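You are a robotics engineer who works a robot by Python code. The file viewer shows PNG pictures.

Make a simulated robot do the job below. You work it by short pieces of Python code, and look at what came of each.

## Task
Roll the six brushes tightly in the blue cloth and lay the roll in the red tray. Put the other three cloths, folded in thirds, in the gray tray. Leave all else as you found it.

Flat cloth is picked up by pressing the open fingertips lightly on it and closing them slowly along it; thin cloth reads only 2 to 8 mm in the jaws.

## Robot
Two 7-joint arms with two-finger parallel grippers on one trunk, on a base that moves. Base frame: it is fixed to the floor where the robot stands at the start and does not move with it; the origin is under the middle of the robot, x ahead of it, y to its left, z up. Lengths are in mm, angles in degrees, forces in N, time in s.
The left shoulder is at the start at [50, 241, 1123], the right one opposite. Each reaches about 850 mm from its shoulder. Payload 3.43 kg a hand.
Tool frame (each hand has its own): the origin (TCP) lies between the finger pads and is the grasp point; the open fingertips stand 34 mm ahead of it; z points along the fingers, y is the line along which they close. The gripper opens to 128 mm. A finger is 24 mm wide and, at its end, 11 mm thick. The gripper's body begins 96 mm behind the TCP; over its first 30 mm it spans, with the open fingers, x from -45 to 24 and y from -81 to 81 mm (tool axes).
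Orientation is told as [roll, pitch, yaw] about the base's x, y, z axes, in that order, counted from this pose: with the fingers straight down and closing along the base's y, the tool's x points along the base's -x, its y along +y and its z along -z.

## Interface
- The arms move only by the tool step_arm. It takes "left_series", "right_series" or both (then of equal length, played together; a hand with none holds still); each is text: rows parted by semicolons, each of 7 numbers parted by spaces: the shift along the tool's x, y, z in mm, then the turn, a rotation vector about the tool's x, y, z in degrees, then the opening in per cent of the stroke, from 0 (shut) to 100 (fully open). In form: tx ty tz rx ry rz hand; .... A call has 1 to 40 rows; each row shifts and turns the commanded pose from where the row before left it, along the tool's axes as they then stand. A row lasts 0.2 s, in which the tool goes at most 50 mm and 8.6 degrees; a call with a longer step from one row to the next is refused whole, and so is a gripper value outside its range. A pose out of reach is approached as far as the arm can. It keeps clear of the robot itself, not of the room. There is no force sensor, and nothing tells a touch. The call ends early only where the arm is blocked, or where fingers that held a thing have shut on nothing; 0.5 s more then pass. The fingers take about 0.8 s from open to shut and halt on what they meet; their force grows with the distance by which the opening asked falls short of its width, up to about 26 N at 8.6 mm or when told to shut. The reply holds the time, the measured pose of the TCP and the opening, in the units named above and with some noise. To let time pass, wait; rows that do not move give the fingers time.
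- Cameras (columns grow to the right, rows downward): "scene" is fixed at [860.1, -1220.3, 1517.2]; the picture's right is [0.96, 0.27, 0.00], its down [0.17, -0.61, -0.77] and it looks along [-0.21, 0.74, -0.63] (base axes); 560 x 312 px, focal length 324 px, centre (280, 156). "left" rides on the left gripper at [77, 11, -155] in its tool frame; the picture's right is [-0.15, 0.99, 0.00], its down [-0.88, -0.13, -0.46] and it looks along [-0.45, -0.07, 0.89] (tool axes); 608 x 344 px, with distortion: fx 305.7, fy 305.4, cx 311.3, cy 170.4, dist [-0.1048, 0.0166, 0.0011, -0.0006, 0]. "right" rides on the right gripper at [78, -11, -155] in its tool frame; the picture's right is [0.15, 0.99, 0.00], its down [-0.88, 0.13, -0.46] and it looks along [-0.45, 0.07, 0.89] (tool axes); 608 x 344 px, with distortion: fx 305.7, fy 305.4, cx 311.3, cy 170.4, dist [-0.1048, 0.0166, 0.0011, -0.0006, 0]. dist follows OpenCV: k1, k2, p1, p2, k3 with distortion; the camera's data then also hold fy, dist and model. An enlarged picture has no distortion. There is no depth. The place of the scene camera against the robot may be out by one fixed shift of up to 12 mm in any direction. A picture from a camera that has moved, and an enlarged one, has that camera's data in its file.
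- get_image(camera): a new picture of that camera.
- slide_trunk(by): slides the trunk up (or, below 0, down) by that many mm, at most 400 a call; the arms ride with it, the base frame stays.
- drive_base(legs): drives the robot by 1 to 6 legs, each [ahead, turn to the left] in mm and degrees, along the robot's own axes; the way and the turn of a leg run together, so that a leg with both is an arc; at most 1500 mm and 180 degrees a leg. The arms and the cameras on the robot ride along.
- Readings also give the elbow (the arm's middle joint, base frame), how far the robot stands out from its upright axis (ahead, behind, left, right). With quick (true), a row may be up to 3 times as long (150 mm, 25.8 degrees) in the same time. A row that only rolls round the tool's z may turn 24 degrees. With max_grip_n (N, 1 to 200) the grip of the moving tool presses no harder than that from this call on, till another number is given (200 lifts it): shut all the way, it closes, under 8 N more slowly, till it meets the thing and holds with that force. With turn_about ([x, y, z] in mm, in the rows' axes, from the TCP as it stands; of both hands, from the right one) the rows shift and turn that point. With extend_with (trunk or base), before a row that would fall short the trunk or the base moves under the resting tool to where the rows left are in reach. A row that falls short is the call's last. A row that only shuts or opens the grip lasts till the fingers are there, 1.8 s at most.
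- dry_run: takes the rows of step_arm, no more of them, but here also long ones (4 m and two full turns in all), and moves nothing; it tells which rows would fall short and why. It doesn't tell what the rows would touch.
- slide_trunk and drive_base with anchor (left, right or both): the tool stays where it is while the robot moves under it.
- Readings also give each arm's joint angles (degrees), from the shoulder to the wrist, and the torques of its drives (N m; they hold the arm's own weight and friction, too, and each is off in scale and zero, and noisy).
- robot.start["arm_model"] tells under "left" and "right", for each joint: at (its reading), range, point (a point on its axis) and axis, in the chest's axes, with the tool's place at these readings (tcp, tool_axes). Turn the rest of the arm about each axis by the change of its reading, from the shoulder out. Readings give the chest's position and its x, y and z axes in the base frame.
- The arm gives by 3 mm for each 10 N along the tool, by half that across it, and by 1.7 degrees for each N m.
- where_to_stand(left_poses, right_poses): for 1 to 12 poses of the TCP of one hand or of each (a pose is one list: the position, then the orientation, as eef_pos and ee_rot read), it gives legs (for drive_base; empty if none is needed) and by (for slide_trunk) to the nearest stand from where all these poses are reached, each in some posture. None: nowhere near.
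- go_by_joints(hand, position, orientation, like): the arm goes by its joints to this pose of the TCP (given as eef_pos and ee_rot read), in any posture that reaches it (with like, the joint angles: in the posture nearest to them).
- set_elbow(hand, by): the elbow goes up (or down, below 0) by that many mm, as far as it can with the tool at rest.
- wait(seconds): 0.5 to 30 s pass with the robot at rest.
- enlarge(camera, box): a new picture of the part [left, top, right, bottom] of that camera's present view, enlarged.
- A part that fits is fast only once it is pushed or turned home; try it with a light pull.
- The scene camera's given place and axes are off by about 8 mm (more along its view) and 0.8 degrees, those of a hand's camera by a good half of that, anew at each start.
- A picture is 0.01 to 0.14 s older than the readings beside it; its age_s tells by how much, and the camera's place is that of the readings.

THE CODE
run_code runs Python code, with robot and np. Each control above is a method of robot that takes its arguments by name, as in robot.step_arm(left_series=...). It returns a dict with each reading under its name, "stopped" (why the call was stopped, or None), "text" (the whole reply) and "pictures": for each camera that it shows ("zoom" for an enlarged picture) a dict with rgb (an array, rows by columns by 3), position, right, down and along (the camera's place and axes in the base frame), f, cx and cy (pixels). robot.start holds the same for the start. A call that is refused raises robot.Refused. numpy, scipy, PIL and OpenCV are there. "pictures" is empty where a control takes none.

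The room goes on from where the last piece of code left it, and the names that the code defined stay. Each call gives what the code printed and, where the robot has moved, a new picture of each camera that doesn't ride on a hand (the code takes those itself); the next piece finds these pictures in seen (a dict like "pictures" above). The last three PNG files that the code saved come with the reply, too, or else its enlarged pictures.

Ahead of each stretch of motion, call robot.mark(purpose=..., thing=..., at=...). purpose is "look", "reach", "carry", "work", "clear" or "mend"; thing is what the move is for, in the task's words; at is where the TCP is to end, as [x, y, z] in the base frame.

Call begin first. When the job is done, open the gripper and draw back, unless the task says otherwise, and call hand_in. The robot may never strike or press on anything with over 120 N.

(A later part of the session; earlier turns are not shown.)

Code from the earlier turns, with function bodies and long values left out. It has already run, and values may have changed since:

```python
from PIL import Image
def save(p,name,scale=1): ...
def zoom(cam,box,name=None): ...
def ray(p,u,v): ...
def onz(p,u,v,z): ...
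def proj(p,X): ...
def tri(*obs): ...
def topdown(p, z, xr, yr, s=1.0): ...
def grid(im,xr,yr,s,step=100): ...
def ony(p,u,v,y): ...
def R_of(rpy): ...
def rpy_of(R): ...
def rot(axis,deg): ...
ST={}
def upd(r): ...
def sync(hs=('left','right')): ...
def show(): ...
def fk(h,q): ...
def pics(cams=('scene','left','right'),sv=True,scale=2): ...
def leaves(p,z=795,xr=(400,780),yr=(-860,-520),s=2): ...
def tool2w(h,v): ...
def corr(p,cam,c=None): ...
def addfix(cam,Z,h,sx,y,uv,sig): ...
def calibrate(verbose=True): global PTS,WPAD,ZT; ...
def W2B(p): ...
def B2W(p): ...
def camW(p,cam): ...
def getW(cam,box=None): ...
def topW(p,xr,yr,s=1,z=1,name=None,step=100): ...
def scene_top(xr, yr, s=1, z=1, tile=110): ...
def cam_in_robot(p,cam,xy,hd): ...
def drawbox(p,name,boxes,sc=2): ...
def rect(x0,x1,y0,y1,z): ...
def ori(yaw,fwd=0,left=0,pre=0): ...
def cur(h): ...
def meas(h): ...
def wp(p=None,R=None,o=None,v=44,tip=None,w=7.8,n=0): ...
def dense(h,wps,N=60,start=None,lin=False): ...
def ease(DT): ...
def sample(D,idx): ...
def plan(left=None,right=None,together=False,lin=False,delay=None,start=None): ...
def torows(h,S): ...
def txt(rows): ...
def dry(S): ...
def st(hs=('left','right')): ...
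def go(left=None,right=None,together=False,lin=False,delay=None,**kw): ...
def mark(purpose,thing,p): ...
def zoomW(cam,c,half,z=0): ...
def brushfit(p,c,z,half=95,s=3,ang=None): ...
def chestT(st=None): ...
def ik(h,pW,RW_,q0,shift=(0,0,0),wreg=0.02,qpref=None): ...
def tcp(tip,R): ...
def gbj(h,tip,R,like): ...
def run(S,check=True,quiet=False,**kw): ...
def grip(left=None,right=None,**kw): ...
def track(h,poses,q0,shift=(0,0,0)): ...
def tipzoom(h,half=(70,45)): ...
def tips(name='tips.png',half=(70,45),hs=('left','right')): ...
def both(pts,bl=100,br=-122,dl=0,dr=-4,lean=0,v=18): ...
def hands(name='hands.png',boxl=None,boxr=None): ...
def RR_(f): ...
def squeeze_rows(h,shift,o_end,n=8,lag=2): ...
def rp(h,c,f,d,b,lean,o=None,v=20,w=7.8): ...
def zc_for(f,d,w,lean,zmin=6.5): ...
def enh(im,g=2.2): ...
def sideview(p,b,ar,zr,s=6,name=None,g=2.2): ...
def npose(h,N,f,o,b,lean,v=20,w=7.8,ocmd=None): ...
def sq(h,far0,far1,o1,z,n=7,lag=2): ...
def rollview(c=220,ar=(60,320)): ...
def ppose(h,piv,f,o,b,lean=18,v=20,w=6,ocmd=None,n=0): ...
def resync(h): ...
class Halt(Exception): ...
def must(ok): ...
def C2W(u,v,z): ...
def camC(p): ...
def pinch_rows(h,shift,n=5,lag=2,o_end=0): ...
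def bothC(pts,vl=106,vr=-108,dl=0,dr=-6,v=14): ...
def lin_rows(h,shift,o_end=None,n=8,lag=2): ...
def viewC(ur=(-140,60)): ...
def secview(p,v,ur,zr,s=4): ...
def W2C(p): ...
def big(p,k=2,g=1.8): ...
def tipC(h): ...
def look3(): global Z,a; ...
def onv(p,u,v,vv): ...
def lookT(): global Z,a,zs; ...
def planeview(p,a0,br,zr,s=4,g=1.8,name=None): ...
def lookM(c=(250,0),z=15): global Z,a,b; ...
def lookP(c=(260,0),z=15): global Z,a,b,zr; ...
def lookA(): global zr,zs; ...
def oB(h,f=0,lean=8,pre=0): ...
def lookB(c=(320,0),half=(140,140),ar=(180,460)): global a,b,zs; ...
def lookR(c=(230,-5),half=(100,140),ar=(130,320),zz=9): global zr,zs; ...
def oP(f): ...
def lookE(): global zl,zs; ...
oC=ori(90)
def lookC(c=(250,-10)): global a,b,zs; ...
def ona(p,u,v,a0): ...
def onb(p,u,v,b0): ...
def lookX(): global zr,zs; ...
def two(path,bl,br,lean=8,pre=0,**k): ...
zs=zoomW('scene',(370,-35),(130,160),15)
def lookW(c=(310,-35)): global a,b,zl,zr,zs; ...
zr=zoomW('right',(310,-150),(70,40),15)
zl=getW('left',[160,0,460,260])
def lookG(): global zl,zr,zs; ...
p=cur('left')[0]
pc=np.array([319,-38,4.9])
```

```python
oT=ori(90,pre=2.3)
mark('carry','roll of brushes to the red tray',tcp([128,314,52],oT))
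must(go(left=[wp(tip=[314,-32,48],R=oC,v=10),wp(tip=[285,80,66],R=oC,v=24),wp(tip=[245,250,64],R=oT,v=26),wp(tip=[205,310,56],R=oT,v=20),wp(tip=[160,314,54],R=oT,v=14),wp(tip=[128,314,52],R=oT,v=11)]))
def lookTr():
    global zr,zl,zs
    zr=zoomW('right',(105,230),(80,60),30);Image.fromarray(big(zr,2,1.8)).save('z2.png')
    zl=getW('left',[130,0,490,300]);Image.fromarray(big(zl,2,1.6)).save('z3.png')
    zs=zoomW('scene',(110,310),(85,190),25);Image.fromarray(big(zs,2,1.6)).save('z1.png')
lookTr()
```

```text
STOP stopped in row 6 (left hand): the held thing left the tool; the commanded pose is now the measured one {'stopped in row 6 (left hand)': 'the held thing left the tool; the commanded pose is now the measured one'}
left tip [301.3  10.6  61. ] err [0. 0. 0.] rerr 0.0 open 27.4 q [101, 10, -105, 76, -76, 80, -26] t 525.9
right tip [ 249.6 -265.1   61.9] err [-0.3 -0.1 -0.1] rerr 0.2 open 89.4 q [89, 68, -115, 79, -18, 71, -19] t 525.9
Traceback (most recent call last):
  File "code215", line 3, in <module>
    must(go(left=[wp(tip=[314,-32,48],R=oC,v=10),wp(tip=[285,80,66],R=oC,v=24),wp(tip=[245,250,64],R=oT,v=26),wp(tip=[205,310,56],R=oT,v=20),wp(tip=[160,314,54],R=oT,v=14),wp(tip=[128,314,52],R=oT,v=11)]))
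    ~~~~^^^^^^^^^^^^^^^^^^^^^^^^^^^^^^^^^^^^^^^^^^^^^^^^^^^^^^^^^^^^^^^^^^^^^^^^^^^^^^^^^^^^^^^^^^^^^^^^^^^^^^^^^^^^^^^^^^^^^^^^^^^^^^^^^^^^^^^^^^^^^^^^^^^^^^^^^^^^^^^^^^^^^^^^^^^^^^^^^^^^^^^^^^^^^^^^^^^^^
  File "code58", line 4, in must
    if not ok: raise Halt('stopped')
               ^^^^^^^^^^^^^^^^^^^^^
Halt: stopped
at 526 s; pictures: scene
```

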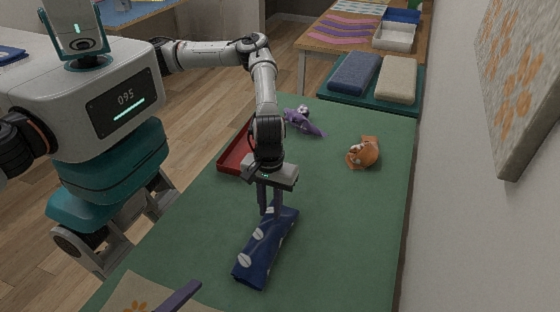

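```python
lookG()
Image.fromarray(enh(topW(zs,(240,390),(-180,120),3.6,15,step=10),1.5)).save('z3.png')
```

```text
at 527 s; pictures: z2.png, z1.png, z3.png
```

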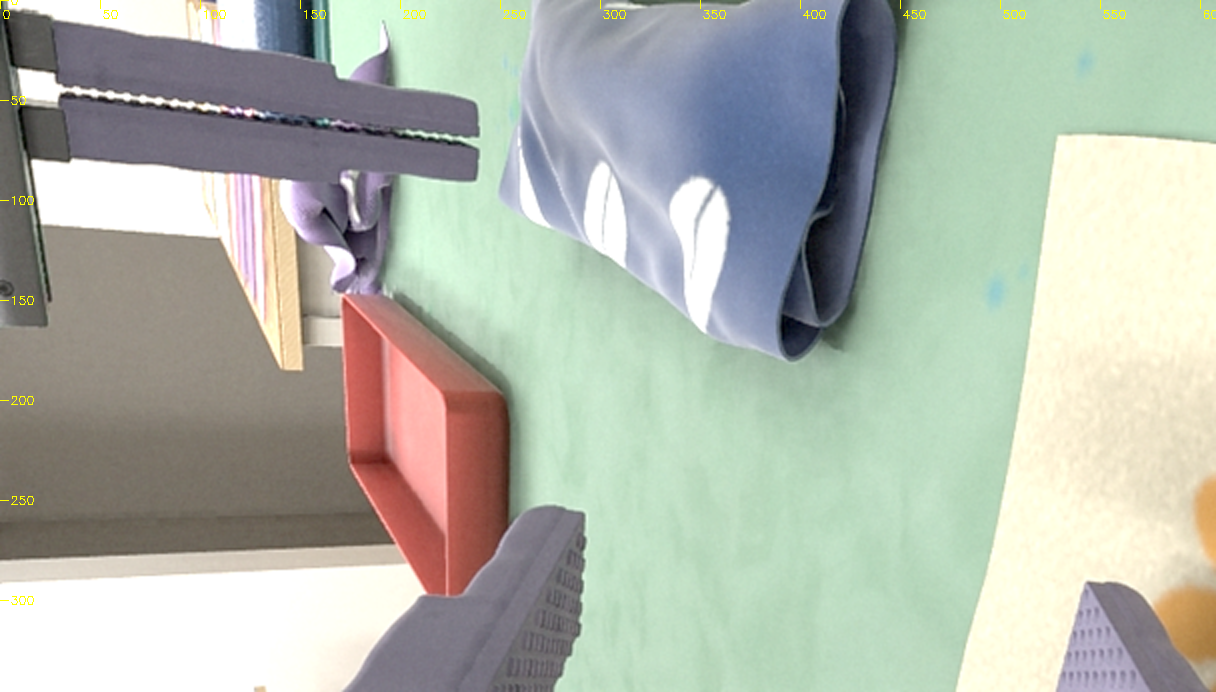

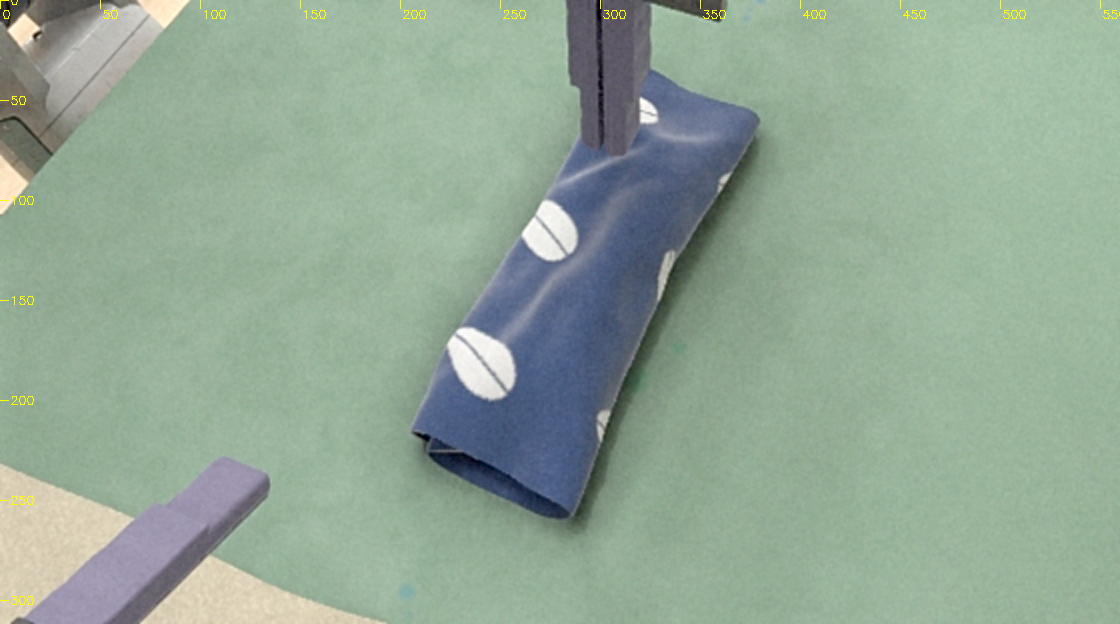

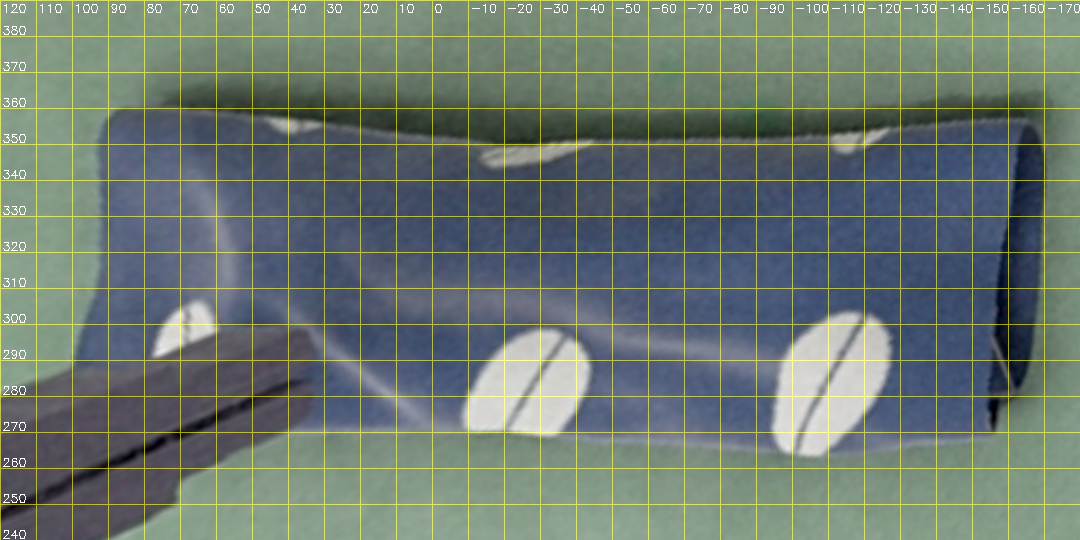

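```python
pl=np.array([317,75,5.0]);pr=np.array([316,-150,5.0])
Sx=plan(left=[wp(tip=[312,60,62],R=oB('left',lean=6),o=80,v=22),wp(tip=pl+[0,0,35],R=oB('left'),o=108,v=16,n=2)],
        right=[wp(tip=[275,-215,75],R=ori(-125,left=30),o=100,v=32),wp(tip=pr+[0,0,40],R=oB('right'),o=108,v=28)])
def carry2(path,half=108,lean=8):
    L=[];Rr=[]
    for q in path:
        a_,b_,z_,pre=q[:4];kw=dict(q[4]) if len(q)>4 else {};hf=kw.pop('half',half);f_=kw.pop('f',0)
        d=np.array([-np.sin(np.radians(pre)),np.cos(np.radians(pre)),0])*hf;c=np.array([a_,b_,z_],float)
        L.append(wp(tip=c+d,R=oB('left',f=f_,lean=lean,pre=pre),**kw));Rr.append(wp(tip=c-d,R=oB('right',f=f_,lean=lean,pre=pre),**kw))
    return L,Rr
L,Rr=carry2([(316,-37,70,0),(280,100,75,0),(230,280,75,2),(128,315,60,2.3),(88,315,12,2.3)])
S2=plan(left=L,right=Rr,together=True,start={h:Sx[h][-1] for h in Sx})
print(dry({h:Sx[h]+S2[h] for h in Sx}))
```

```text
right hand would fall short: row 27, 29 (row 27: the arm would meet the robot's body; short by 21.0 mm and 0.0 degrees; no clear posture reaches the last pose from here; it does with the tool turned by [11.0, 10.0, 1.0] degrees about the base axes; with extend_with the robot looks for a place from which the rows are in reach)
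at 527 s; pictures: scene
```

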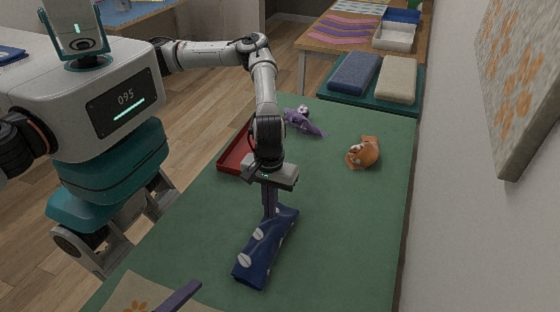

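```python
print({k:v for k,v in ST.items() if 'chest' in k or 'base' in k or 'stands' in k or 'trunk' in k})
def rotS(S,ang,c):
    Q=rot([0,0,1],ang);c=np.array([c[0],c[1],0.])
    return {h:[(Q@(p-c)+c,Q@R,o) for p,R,o in s] for h,s in S.items()}
cB=np.array([-203,-7.])
L,Rr=carry2([(316,-37,70,0)]);S2=plan(left=L,right=Rr,together=True,start={h:Sx[h][-1] for h in Sx})
for ang in (15,20,25):
    st0={h:rotS(S2,ang,cB)[h][-1] for h in S2}
    L,Rr=carry2([(210,300,70,4),(128,315,60,2.3),(88,315,12,2.3)])
    S3=rotS(plan(left=L,right=Rr,together=True,start=st0),-ang,cB)
    print(ang,dry({h:Sx[h]+S2[h]+S3[h] for h in Sx}))
```

```text
{'trunk travel left (down, up)': [-296.0, 105.0], 'stands out': [570.0, 280.0, 340.0, 580.0], 'chest position': [203.7, -647.4, 1124.6], 'chest axes': [[0.9936, -0.1131, -0.0001], [0.1131, 0.9936, 0.0001], [0.0001, -0.0001, 1.0]]}
15 every row is in reach
20 every row is in reach
25 every row is in reach
at 527 s; pictures: scene
```

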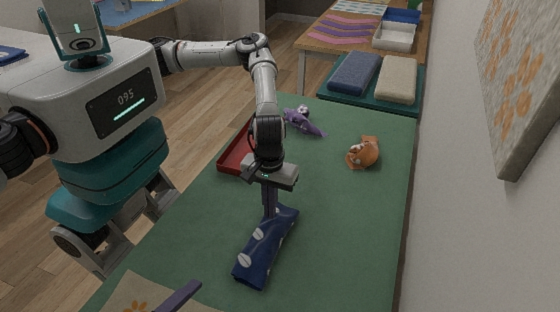

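```python
mark('reach','ends of the roll',tcp(pl,oB('left')))
must(run(Sx,max_grip_n=200))
a,b=hands();zs=zoomW('scene',(315,-35),(100,170),15);Image.fromarray(big(zs,2,1.8)).save('z1.png')
A=topW(a,(240,390),(-180,120),2.8,10,step=10);Bq=topW(b,(240,390),(-180,120),2.8,10,step=10);Image.fromarray(enh(np.vstack([A,Bq]),1.6)).save('top.png')
```

```text
left tip [316.8  75.   40.4] err [-0.3 -0.1  0.4] rerr 0.3 open 108.2 q [97, 25, -104, 83, -78, 73, -35] t 530.6
right tip [ 314.6 -150.    45.1] err [-1.2  0.1  0.1] rerr 0.5 open 108.5 q [106, 31, -116, 86, -69, 68, -43] t 530.6
at 531 s; pictures: scene, hands.png, z1.png, top.png
```

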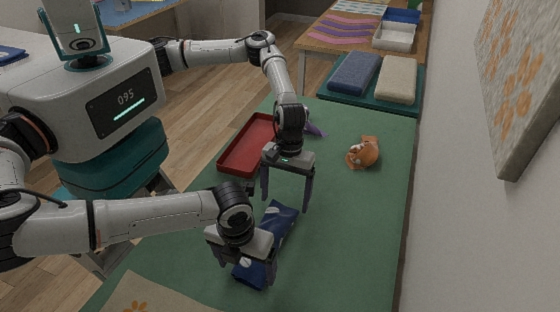

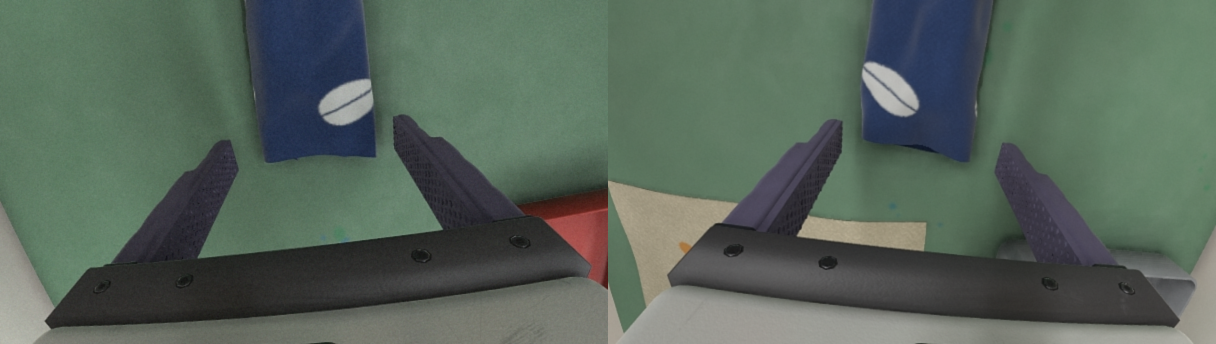

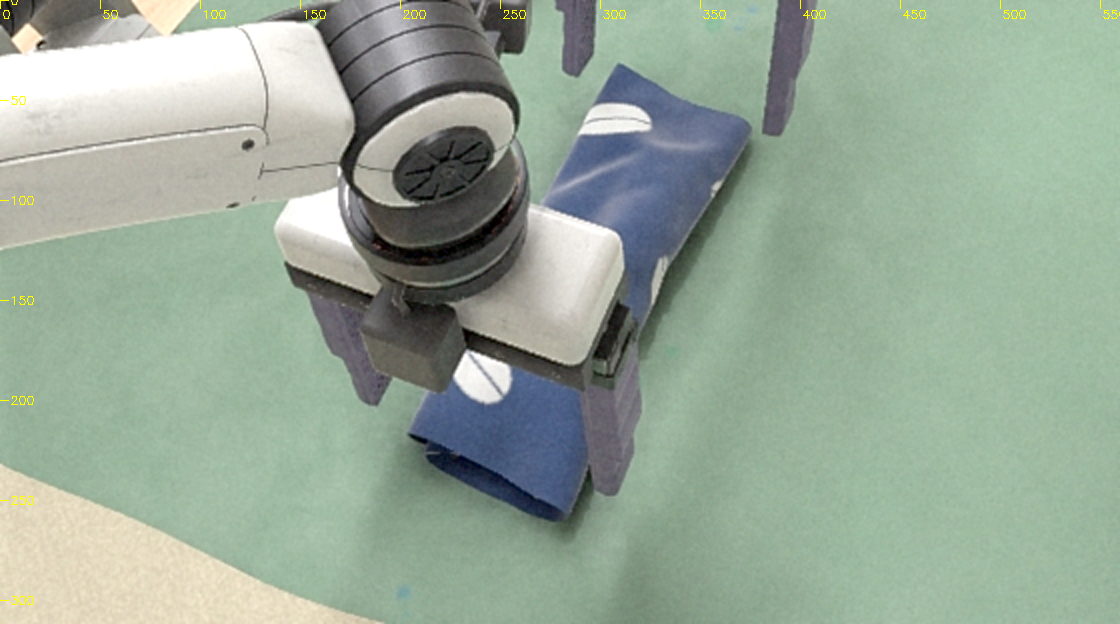

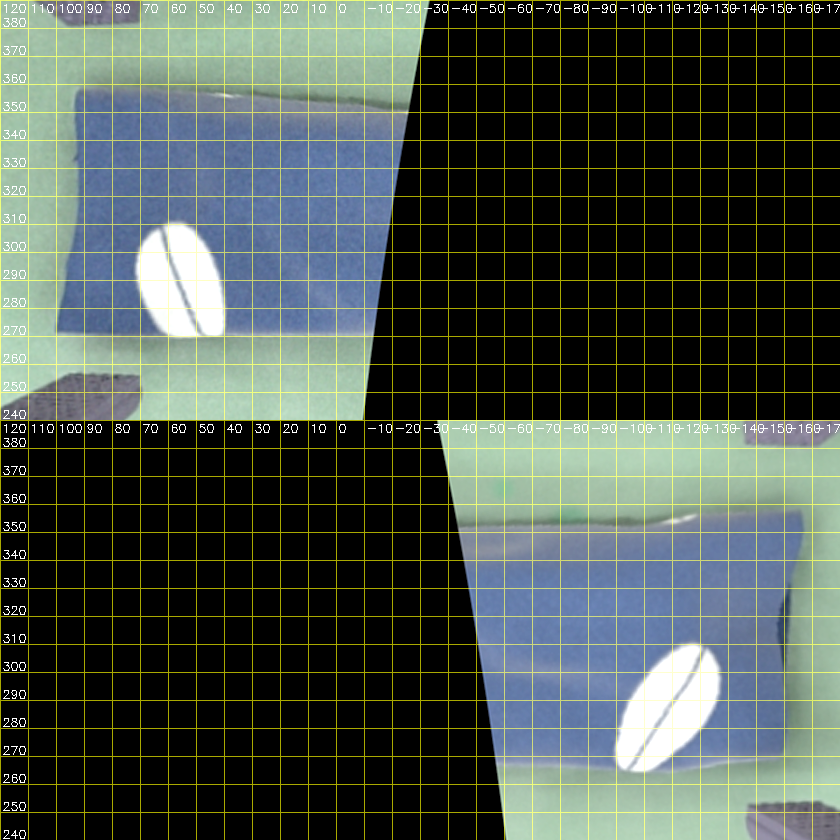

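```python
RL=oB('left',lean=7);RR=oB('right',lean=7)
pl=np.array([320,72,5.0]);pr=np.array([319,-146,5.3])
mark('reach','ends of the roll',tcp(pl,RL))
must(run(plan(left=[wp(tip=pl+[0,2,30],R=RL,o=38,v=4,n=5),wp(tip=pl,R=RL,v=7)],right=[wp(tip=pr+[0,-2,33],R=RR,o=38,v=4,n=5),wp(tip=pr,R=RR,v=7)],together=True)))
Z0=tips('z1.png',half=(110,70))
must(run({'left':pinch_rows('left',[0,0,0.5],n=7,lag=1),'right':pinch_rows('right',[0,0,0.5],n=7,lag=1)},check=False))
Z=tips(half=(110,70))
```

```text
left tip [319.8  71.8   7.6] err [-0.4 -0.2  2.7] rerr 0.3 open 37.6 q [94, 23, -106, 80, -80, 71, -35] t 533.1
right tip [ 317.7 -145.6    7.6] err [-1.3  0.4  2.4] rerr 0.3 open 38.2 q [102, 29, -118, 84, -72, 64, -42] t 533.1
left tip [319.8  71.1   8. ] err [-0.3 -0.9  2.5] rerr 0.1 open 7.7 q [94, 23, -106, 80, -80, 71, -35] t 541.1
right tip [ 318.3 -145.     8.2] err [-0.8  0.9  2.4] rerr 0.5 open 7.5 q [102, 29, -117, 84, -72, 64, -42] t 541.1
at 541 s; pictures: scene, z1.png, tips.png
```

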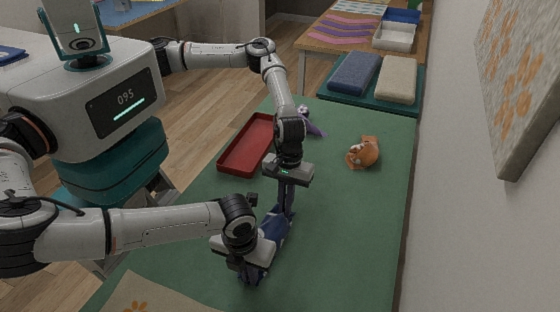

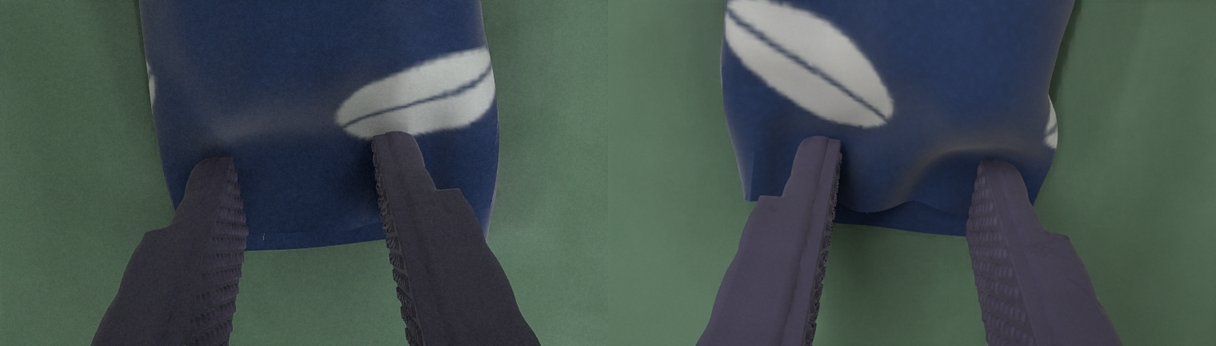

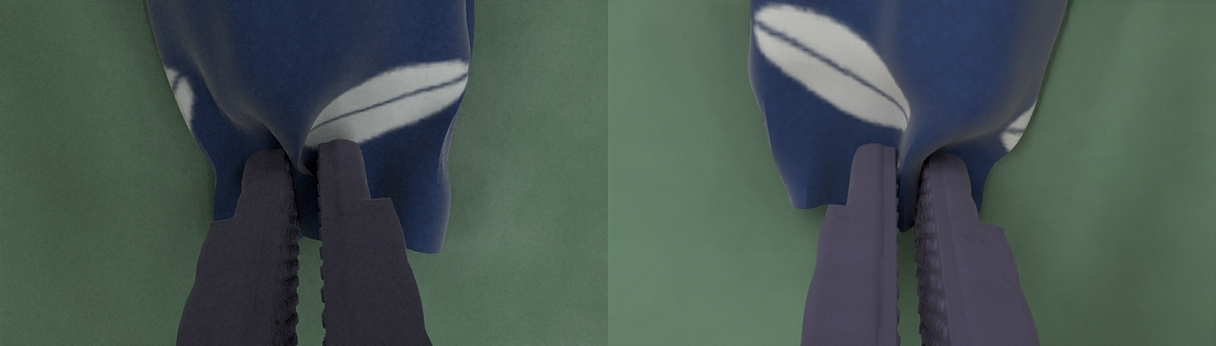

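```python
L,Rr=carry2([(319,-37,25,0,dict(v=6)),(316,-37,66,0,dict(v=12))],half=108,lean=7.5)
mark('carry','roll of brushes to the red tray',tcp([316,71,66],oB('left')))
must(go(left=L,right=Rr,together=True))
zs=zoomW('scene',(315,-35),(100,170),45);Image.fromarray(big(zs,2,1.8)).save('z1.png')
zl=getW('left',[180,0,440,190]);zr=getW('right',[170,0,430,190]);Image.fromarray(np.hstack([big(zl,1,1.8),big(zr,1,1.8)])).save('hands.png')
A=topW(zl,(260,380),(-170,100),3,55,step=10);Bq=topW(zr,(260,380),(-170,100),3,55,step=10);Image.fromarray(enh(np.vstack([A,Bq]),1.6)).save('top.png')
```

```text
left tip [315.7  71.2  65.6] err [-0.4 -0.1 -0.4] rerr 0.4 open 6.9 q [100, 24, -104, 83, -76, 76, -34] t 543.4
right tip [ 315.2 -145.2   66. ] err [-0.8 -0.1 -0. ] rerr 0.3 open 4.5 q [107, 31, -114, 86, -69, 71, -42] t 543.4
at 543 s; pictures: scene, z1.png, hands.png, top.png
```

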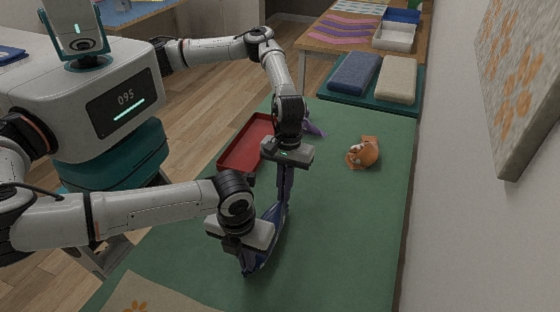

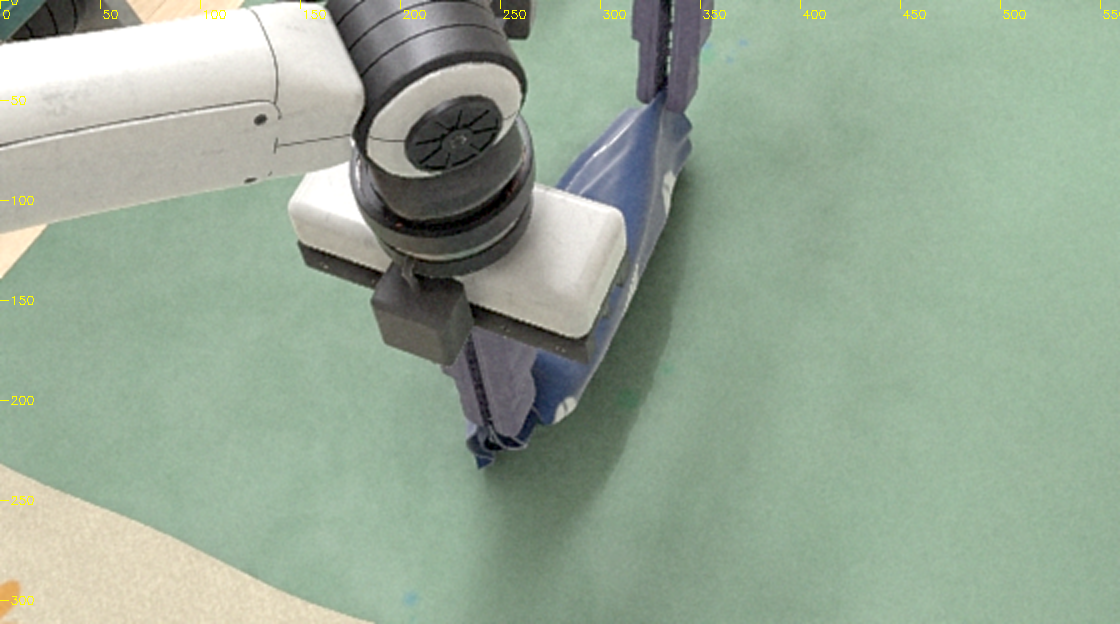

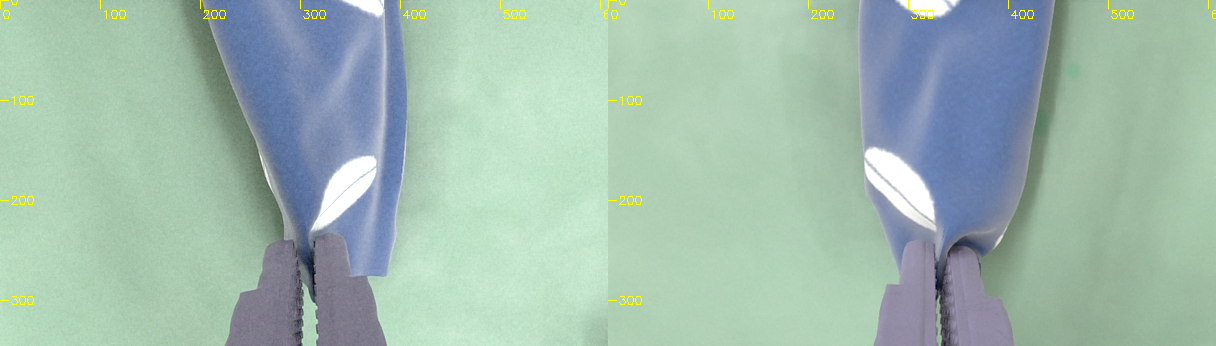

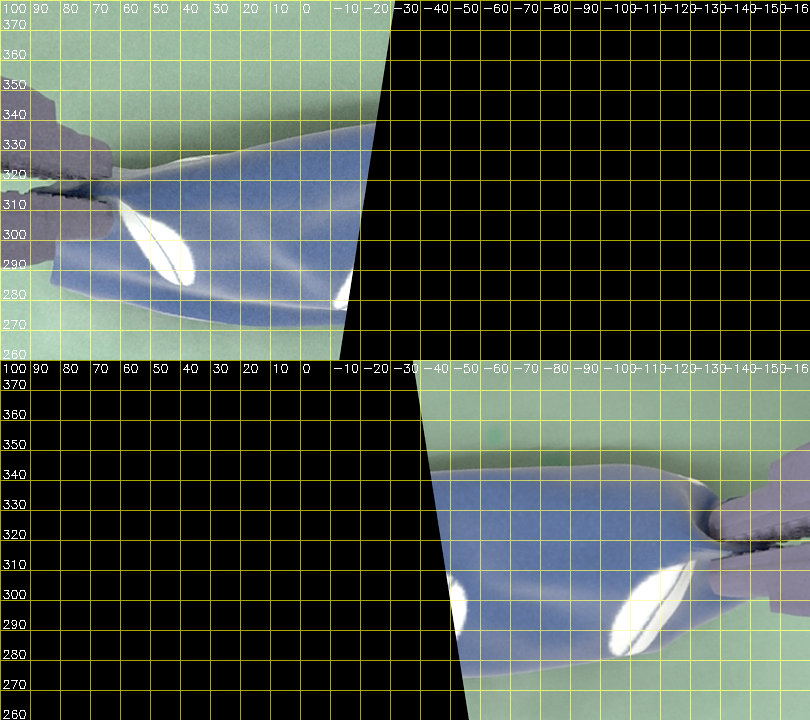

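```python
L,Rr=carry2([(305,-30,82,0,dict(v=12))],half=107,lean=8)
must(go(left=L,right=Rr,together=True,quiet=True))
mark('carry','roll of brushes to the red tray',tcp([130,420,80],oB('left')))
r=upd(robot.drive_base(legs=[[0,20]]));print(r['stopped']);sync();st()
L,Rr=carry2([(235,240,84,10,dict(v=24)),(180,310,82,3,dict(v=22)),(135,316,80,2.3,dict(v=14))],half=107,lean=8)
must(go(left=L,right=Rr,together=True))
def lookTr2():
    global zs,zl,zr
    zs=zoomW('scene',(110,310),(85,190),35);Image.fromarray(big(zs,2,1.6)).save('z1.png')
    zl=getW('left',[130,0,490,230]);zr=getW('right',[120,0,480,230]);Image.fromarray(np.hstack([big(zl,1,1.6),big(zr,1,1.6)])).save('hands.png')
lookTr2()
A=topW(zl,(20,200),(150,520),2.6,36,step=20);Bq=topW(zr,(20,200),(150,520),2.6,36,step=20);Image.fromarray(enh(np.vstack([A,Bq]),1.4)).save('top.png')
```

```text
None
left tip [245.9 244.7  82. ] err [0. 0. 0.] rerr 0.0 open 7.0 q [102, 26, -103, 86, -75, 77, -33] t 546.1
right tip [318.5  43.8  82.2] err [0. 0. 0.] rerr 0.0 open 4.5 q [110, 31, -115, 88, -67, 71, -40] t 546.1
left tip [130.4 423.1  79.7] err [-0.4  0.2 -0.3] rerr 0.2 open 6.9 q [103, 59, -103, 98, -76, 84, -70] t 549.4
right tip [139.2 209.7  79.8] err [-0.2  0.6 -0.2] rerr 0.2 open 4.5 q [114, 1, -112, 94, -68, 61, 12] t 549.4
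at 549 s; pictures: scene, z1.png, hands.png, top.png
```

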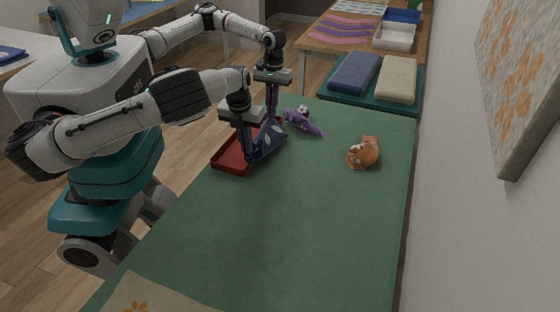

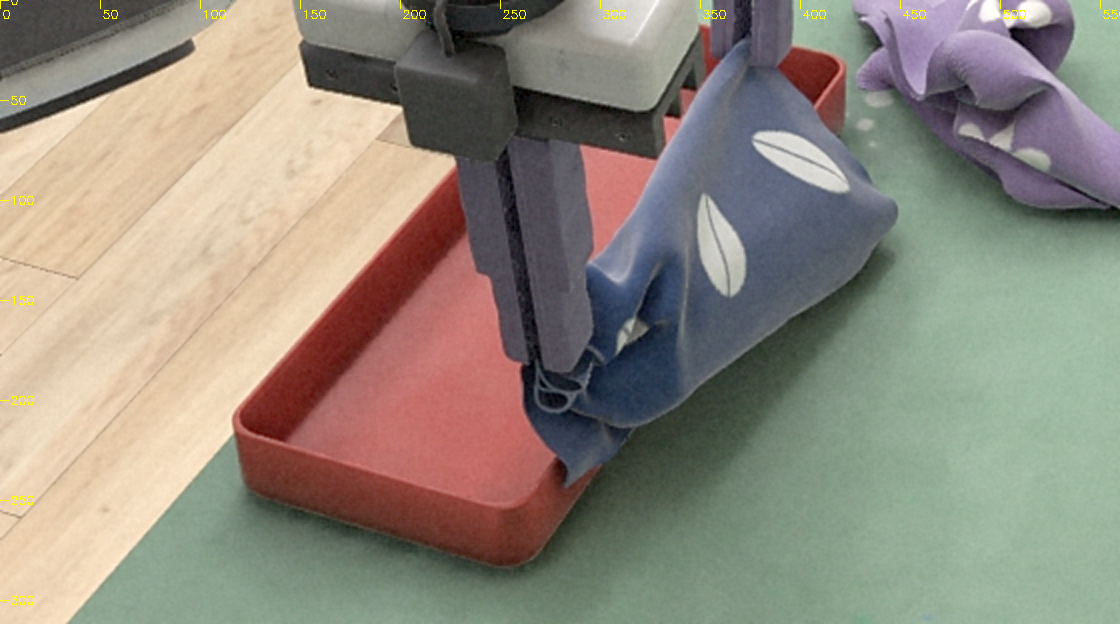

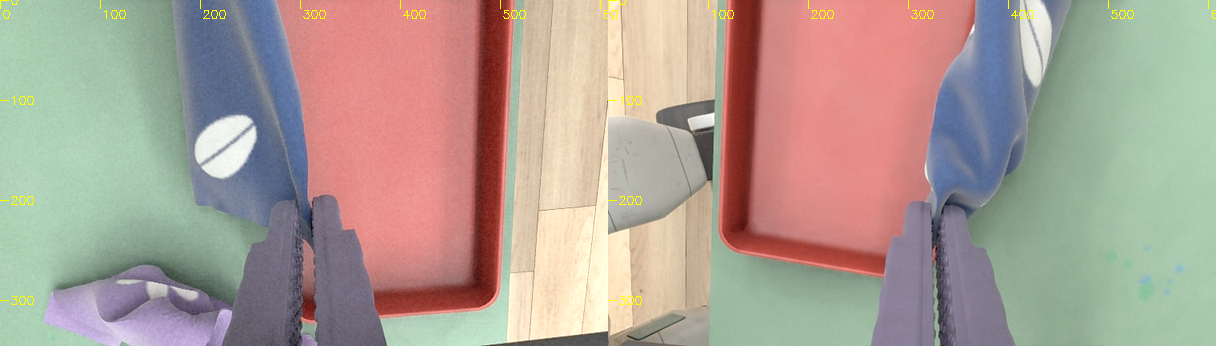

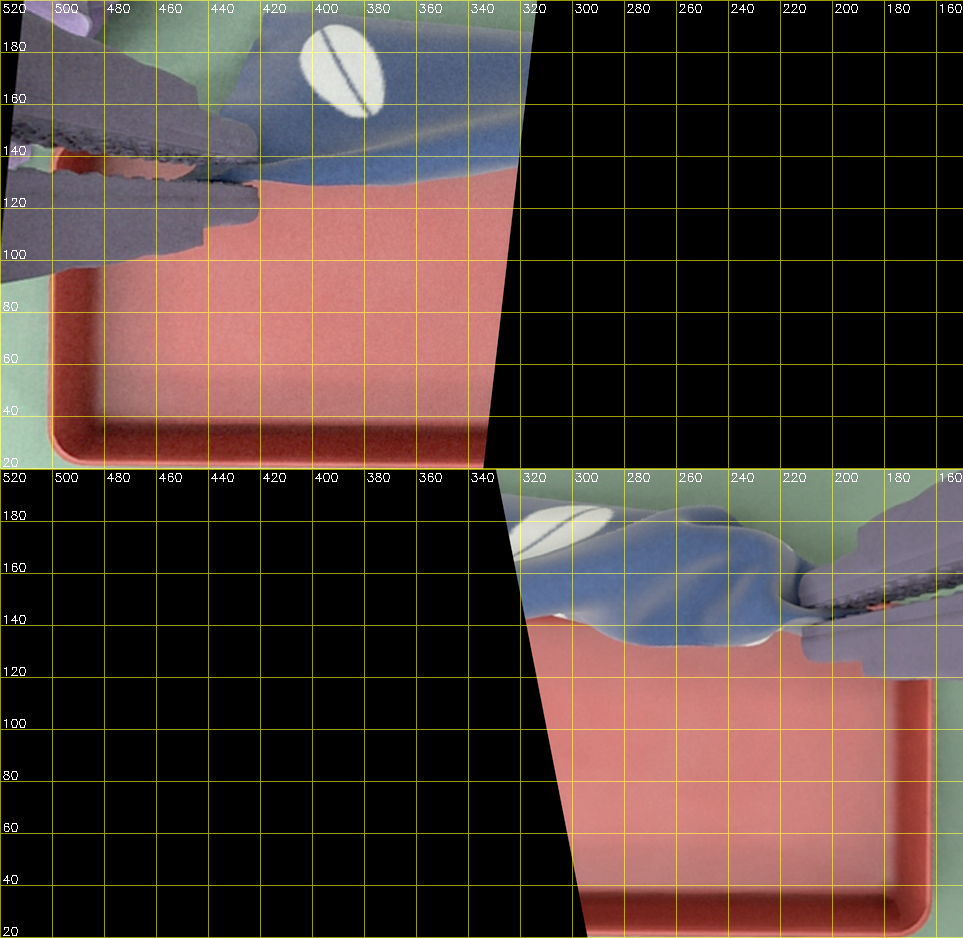

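```python
zs=zoomW('scene',(165,260),(50,90),40);Image.fromarray(big(zs,2,2.0)).save('z1.png')
zs2=zoomW('scene',(165,380),(50,80),40);Image.fromarray(big(zs2,2,2.0)).save('z2.png')
zl=getW('left',[190,0,360,150]);zr=getW('right',[280,0,450,150]);Image.fromarray(np.hstack([big(zl,1,2.0),big(zr,1,2.0)])).save('hands.png')
```

```text
at 549 s; pictures: z1.png, z2.png, hands.png
```

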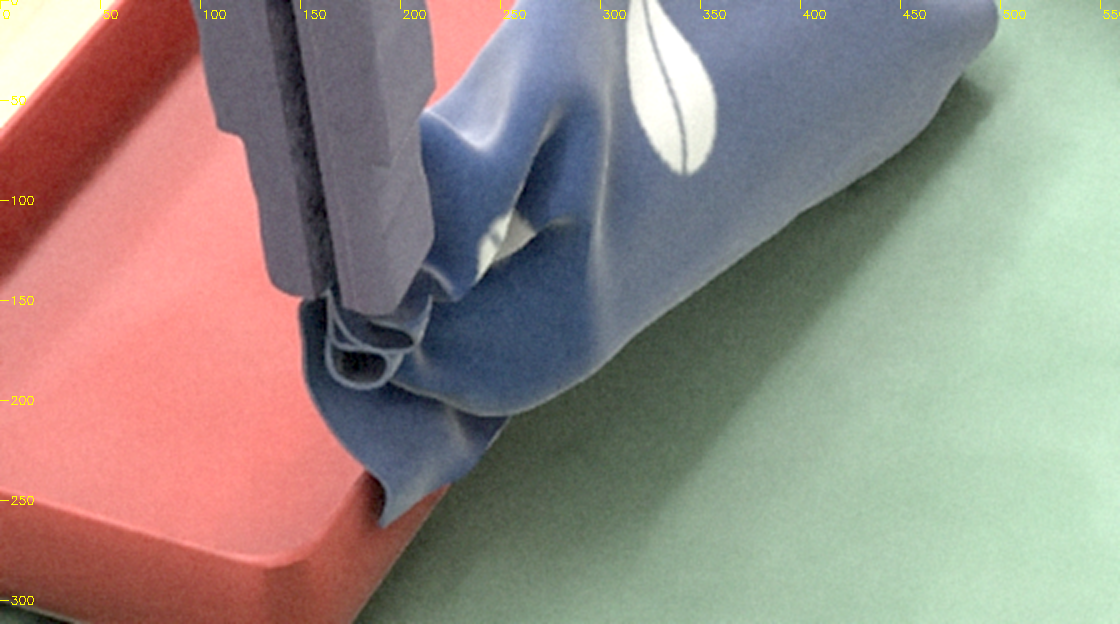

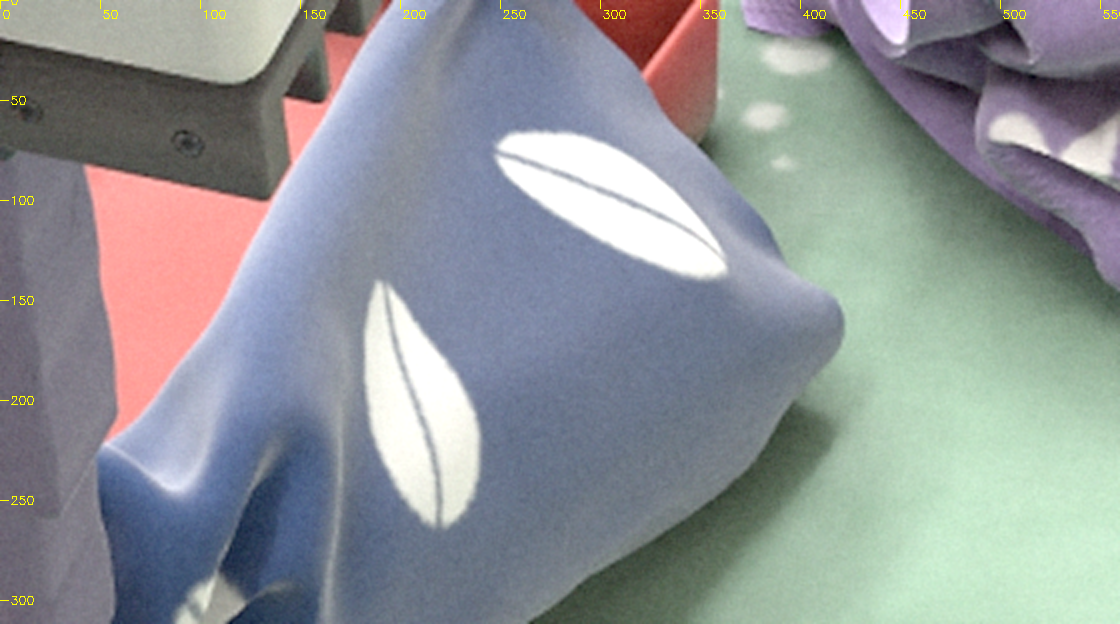

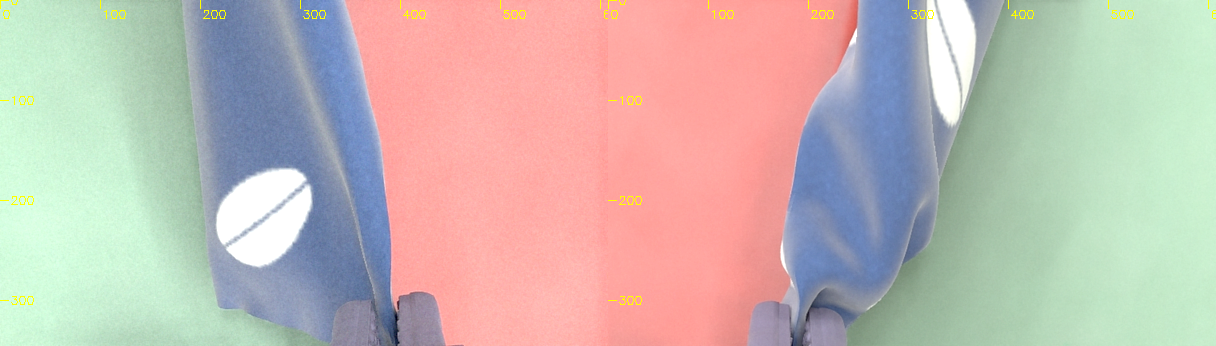

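```python
def pair(c,pre,half,dz=0,f=0,lean=8,**kw):
    d=np.array([-np.sin(np.radians(pre)),np.cos(np.radians(pre)),0])*half;c=np.array(c,float)
    return wp(tip=c+d+[0,0,dz],R=oB('left',f=f,lean=lean,pre=pre),**kw),wp(tip=c-d-[0,0,dz],R=oB('right',f=f,lean=lean,pre=pre),**kw)
def pplan(ps,**k): return plan(left=[p[0] for p in ps],right=[p[1] for p in ps],together=True,**k)
mark('mend','roll of brushes in the blue cloth',tcp([297,274,105],oB('left',pre=15)))
must(run(pplan([pair([165,316,92],2.3,108,3,v=12),pair([215,295,106],6,109,5,v=18),pair([285,215,106],12,109,5,v=22),pair([325,170,100],15,109,5,v=16)])))
def lookH(c=(325,170),z=50):
    global zs,zl,zr
    zs=zoomW('scene',c,(110,190),z);Image.fromarray(big(zs,2,1.8)).save('z1.png')
    zl=getW('left',[170,0,450,190]);zr=getW('right',[160,0,440,190]);Image.fromarray(np.hstack([big(zl,1,1.8),big(zr,1,1.8)])).save('hands.png')
lookH()
zt=zoomW('scene',(95,330),(90,190),20);Image.fromarray(enh(topW(zt,(0,200),(140,520),2.6,36,step=20),1.4)).save('top.png')
```

```text
left tip [296.5 275.4 104.9] err [-0.2  0.  -0.1] rerr 0.2 open 7.0 q [101, 20, -100, 66, -72, 83, -50] t 553.2
right tip [352.6  64.6  94.4] err [-0.6  0.1 -0.6] rerr 0.3 open 4.5 q [108, 26, -113, 77, -66, 74, -40] t 553.2
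at 553 s; pictures: scene, z1.png, hands.png, top.png
```

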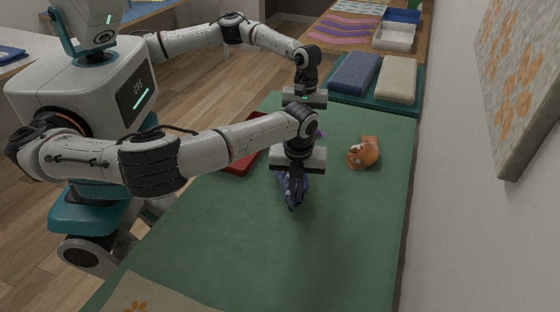

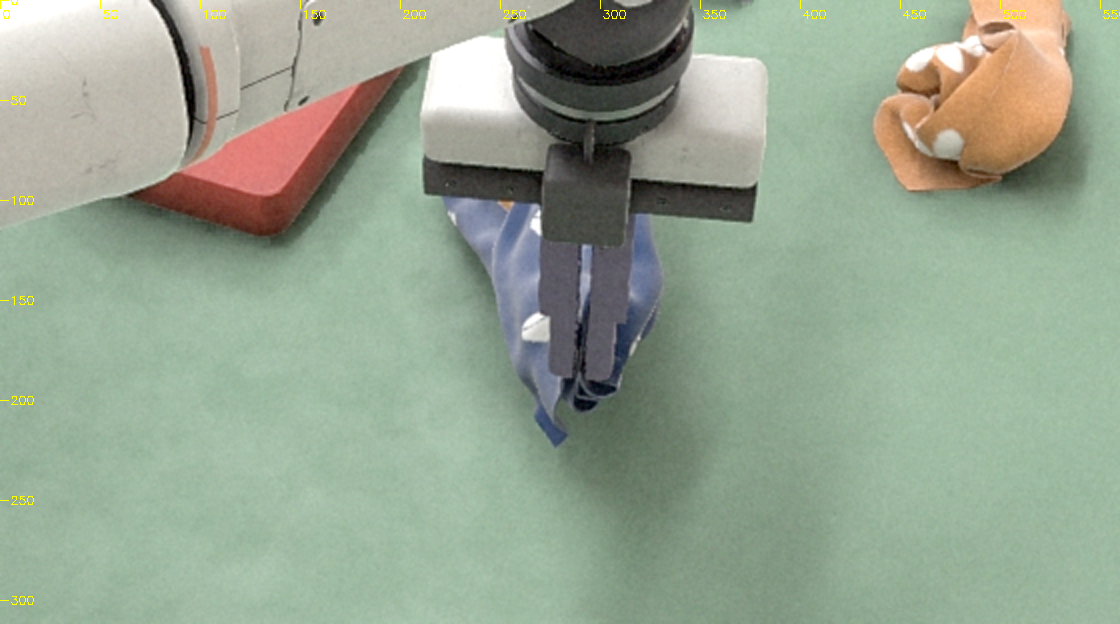

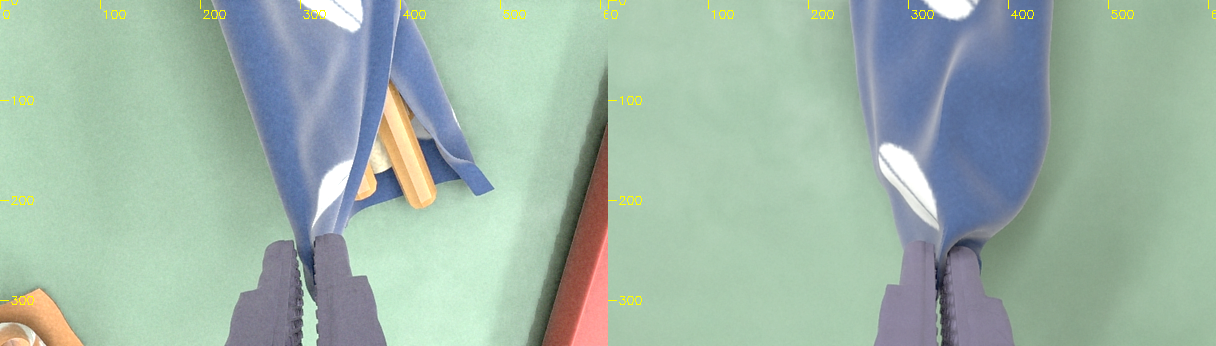

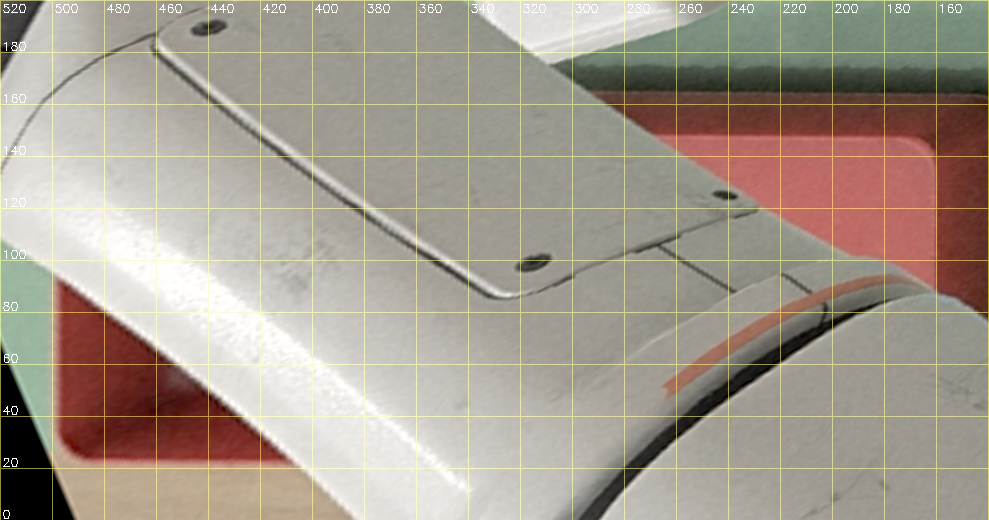

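```python
mark('mend','roll of brushes in the blue cloth',tcp([342,286,14],oB('left',pre=15)))
must(run(pplan([pair([332,172,70],15,109,3,v=12),pair([350,177,38],15,110,0,v=12),pair([370,182,13],15,111,0,v=10)])))
lookH(z=20)
```

```text
left tip [340.8 289.4  13. ] err [-0.5  0.1  0. ] rerr 0.1 open 6.9 q [90, 11, -102, 45, -75, 78, -62] t 555.9
right tip [398.4  75.2  13.8] err [-0.5  0.5  0.8] rerr 0.3 open 4.5 q [97, 20, -113, 61, -68, 70, -49] t 555.9
at 556 s; pictures: scene, z1.png, hands.png
```

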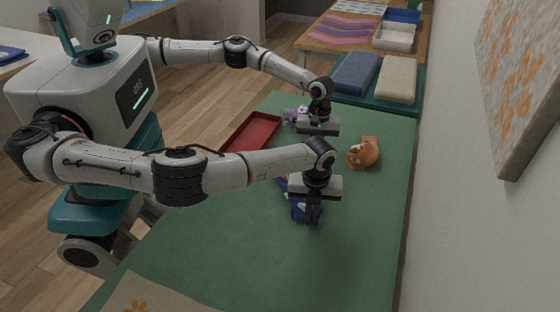

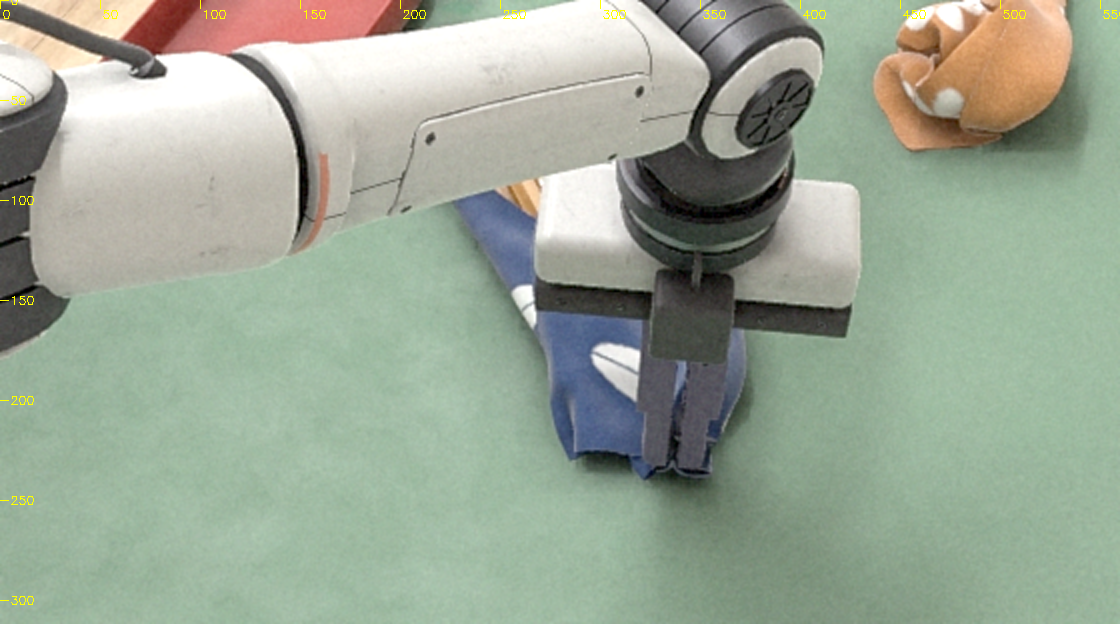

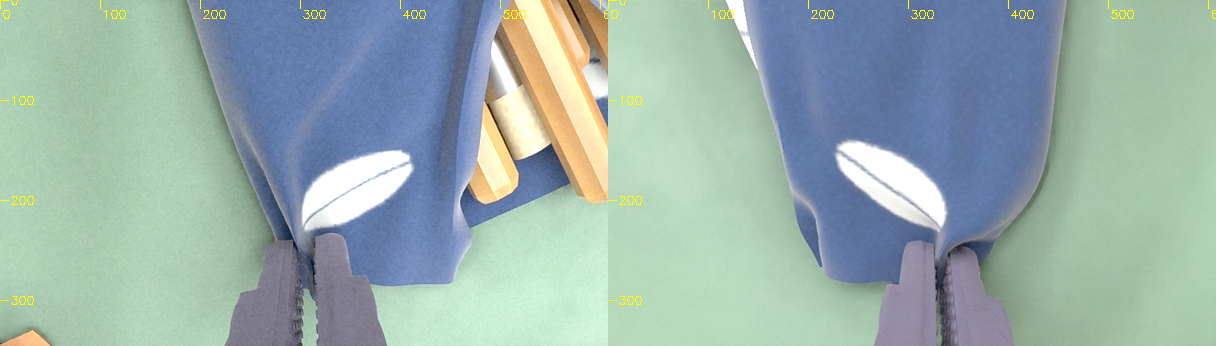

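```python
mark('mend','corners of the blue cloth',tcp([285,272,90],oB('left',pre=15)))
must(run(pplan([pair([370,182,13],15,111,o=24,v=1,n=3),pair([368,182,45],15,113,o=26,v=14),pair([315,168,95],15,110,o=22,v=28)])))
a,b=hands();zs=zoomW('scene',(320,170),(130,190),10);Image.fromarray(big(zs,2,1.8)).save('z1.png')
A=topW(a,(190,440),(20,330),2.6,8,step=20);Bq=topW(b,(190,440),(20,330),2.6,8,step=20);Image.fromarray(enh(np.hstack([A,Bq]),1.6)).save('top.png')
zl=getW('left',[220,0,460,160]);zr=getW('right',[200,0,440,160]);Image.fromarray(np.hstack([big(zl,1,1.8),big(zr,1,1.8)])).save('hands.png')
```

```text
left tip [286.  274.5  94.8] err [-0.4  0.2 -0.2] rerr 0.3 open 21.9 q [101, 22, -102, 70, -72, 81, -49] t 559.2
right tip [343.   61.5  94.9] err [-0.5 -0.2 -0.1] rerr 0.2 open 22.6 q [109, 27, -113, 81, -66, 73, -38] t 559.2
at 559 s; pictures: scene, z1.png, top.png, hands.png
```

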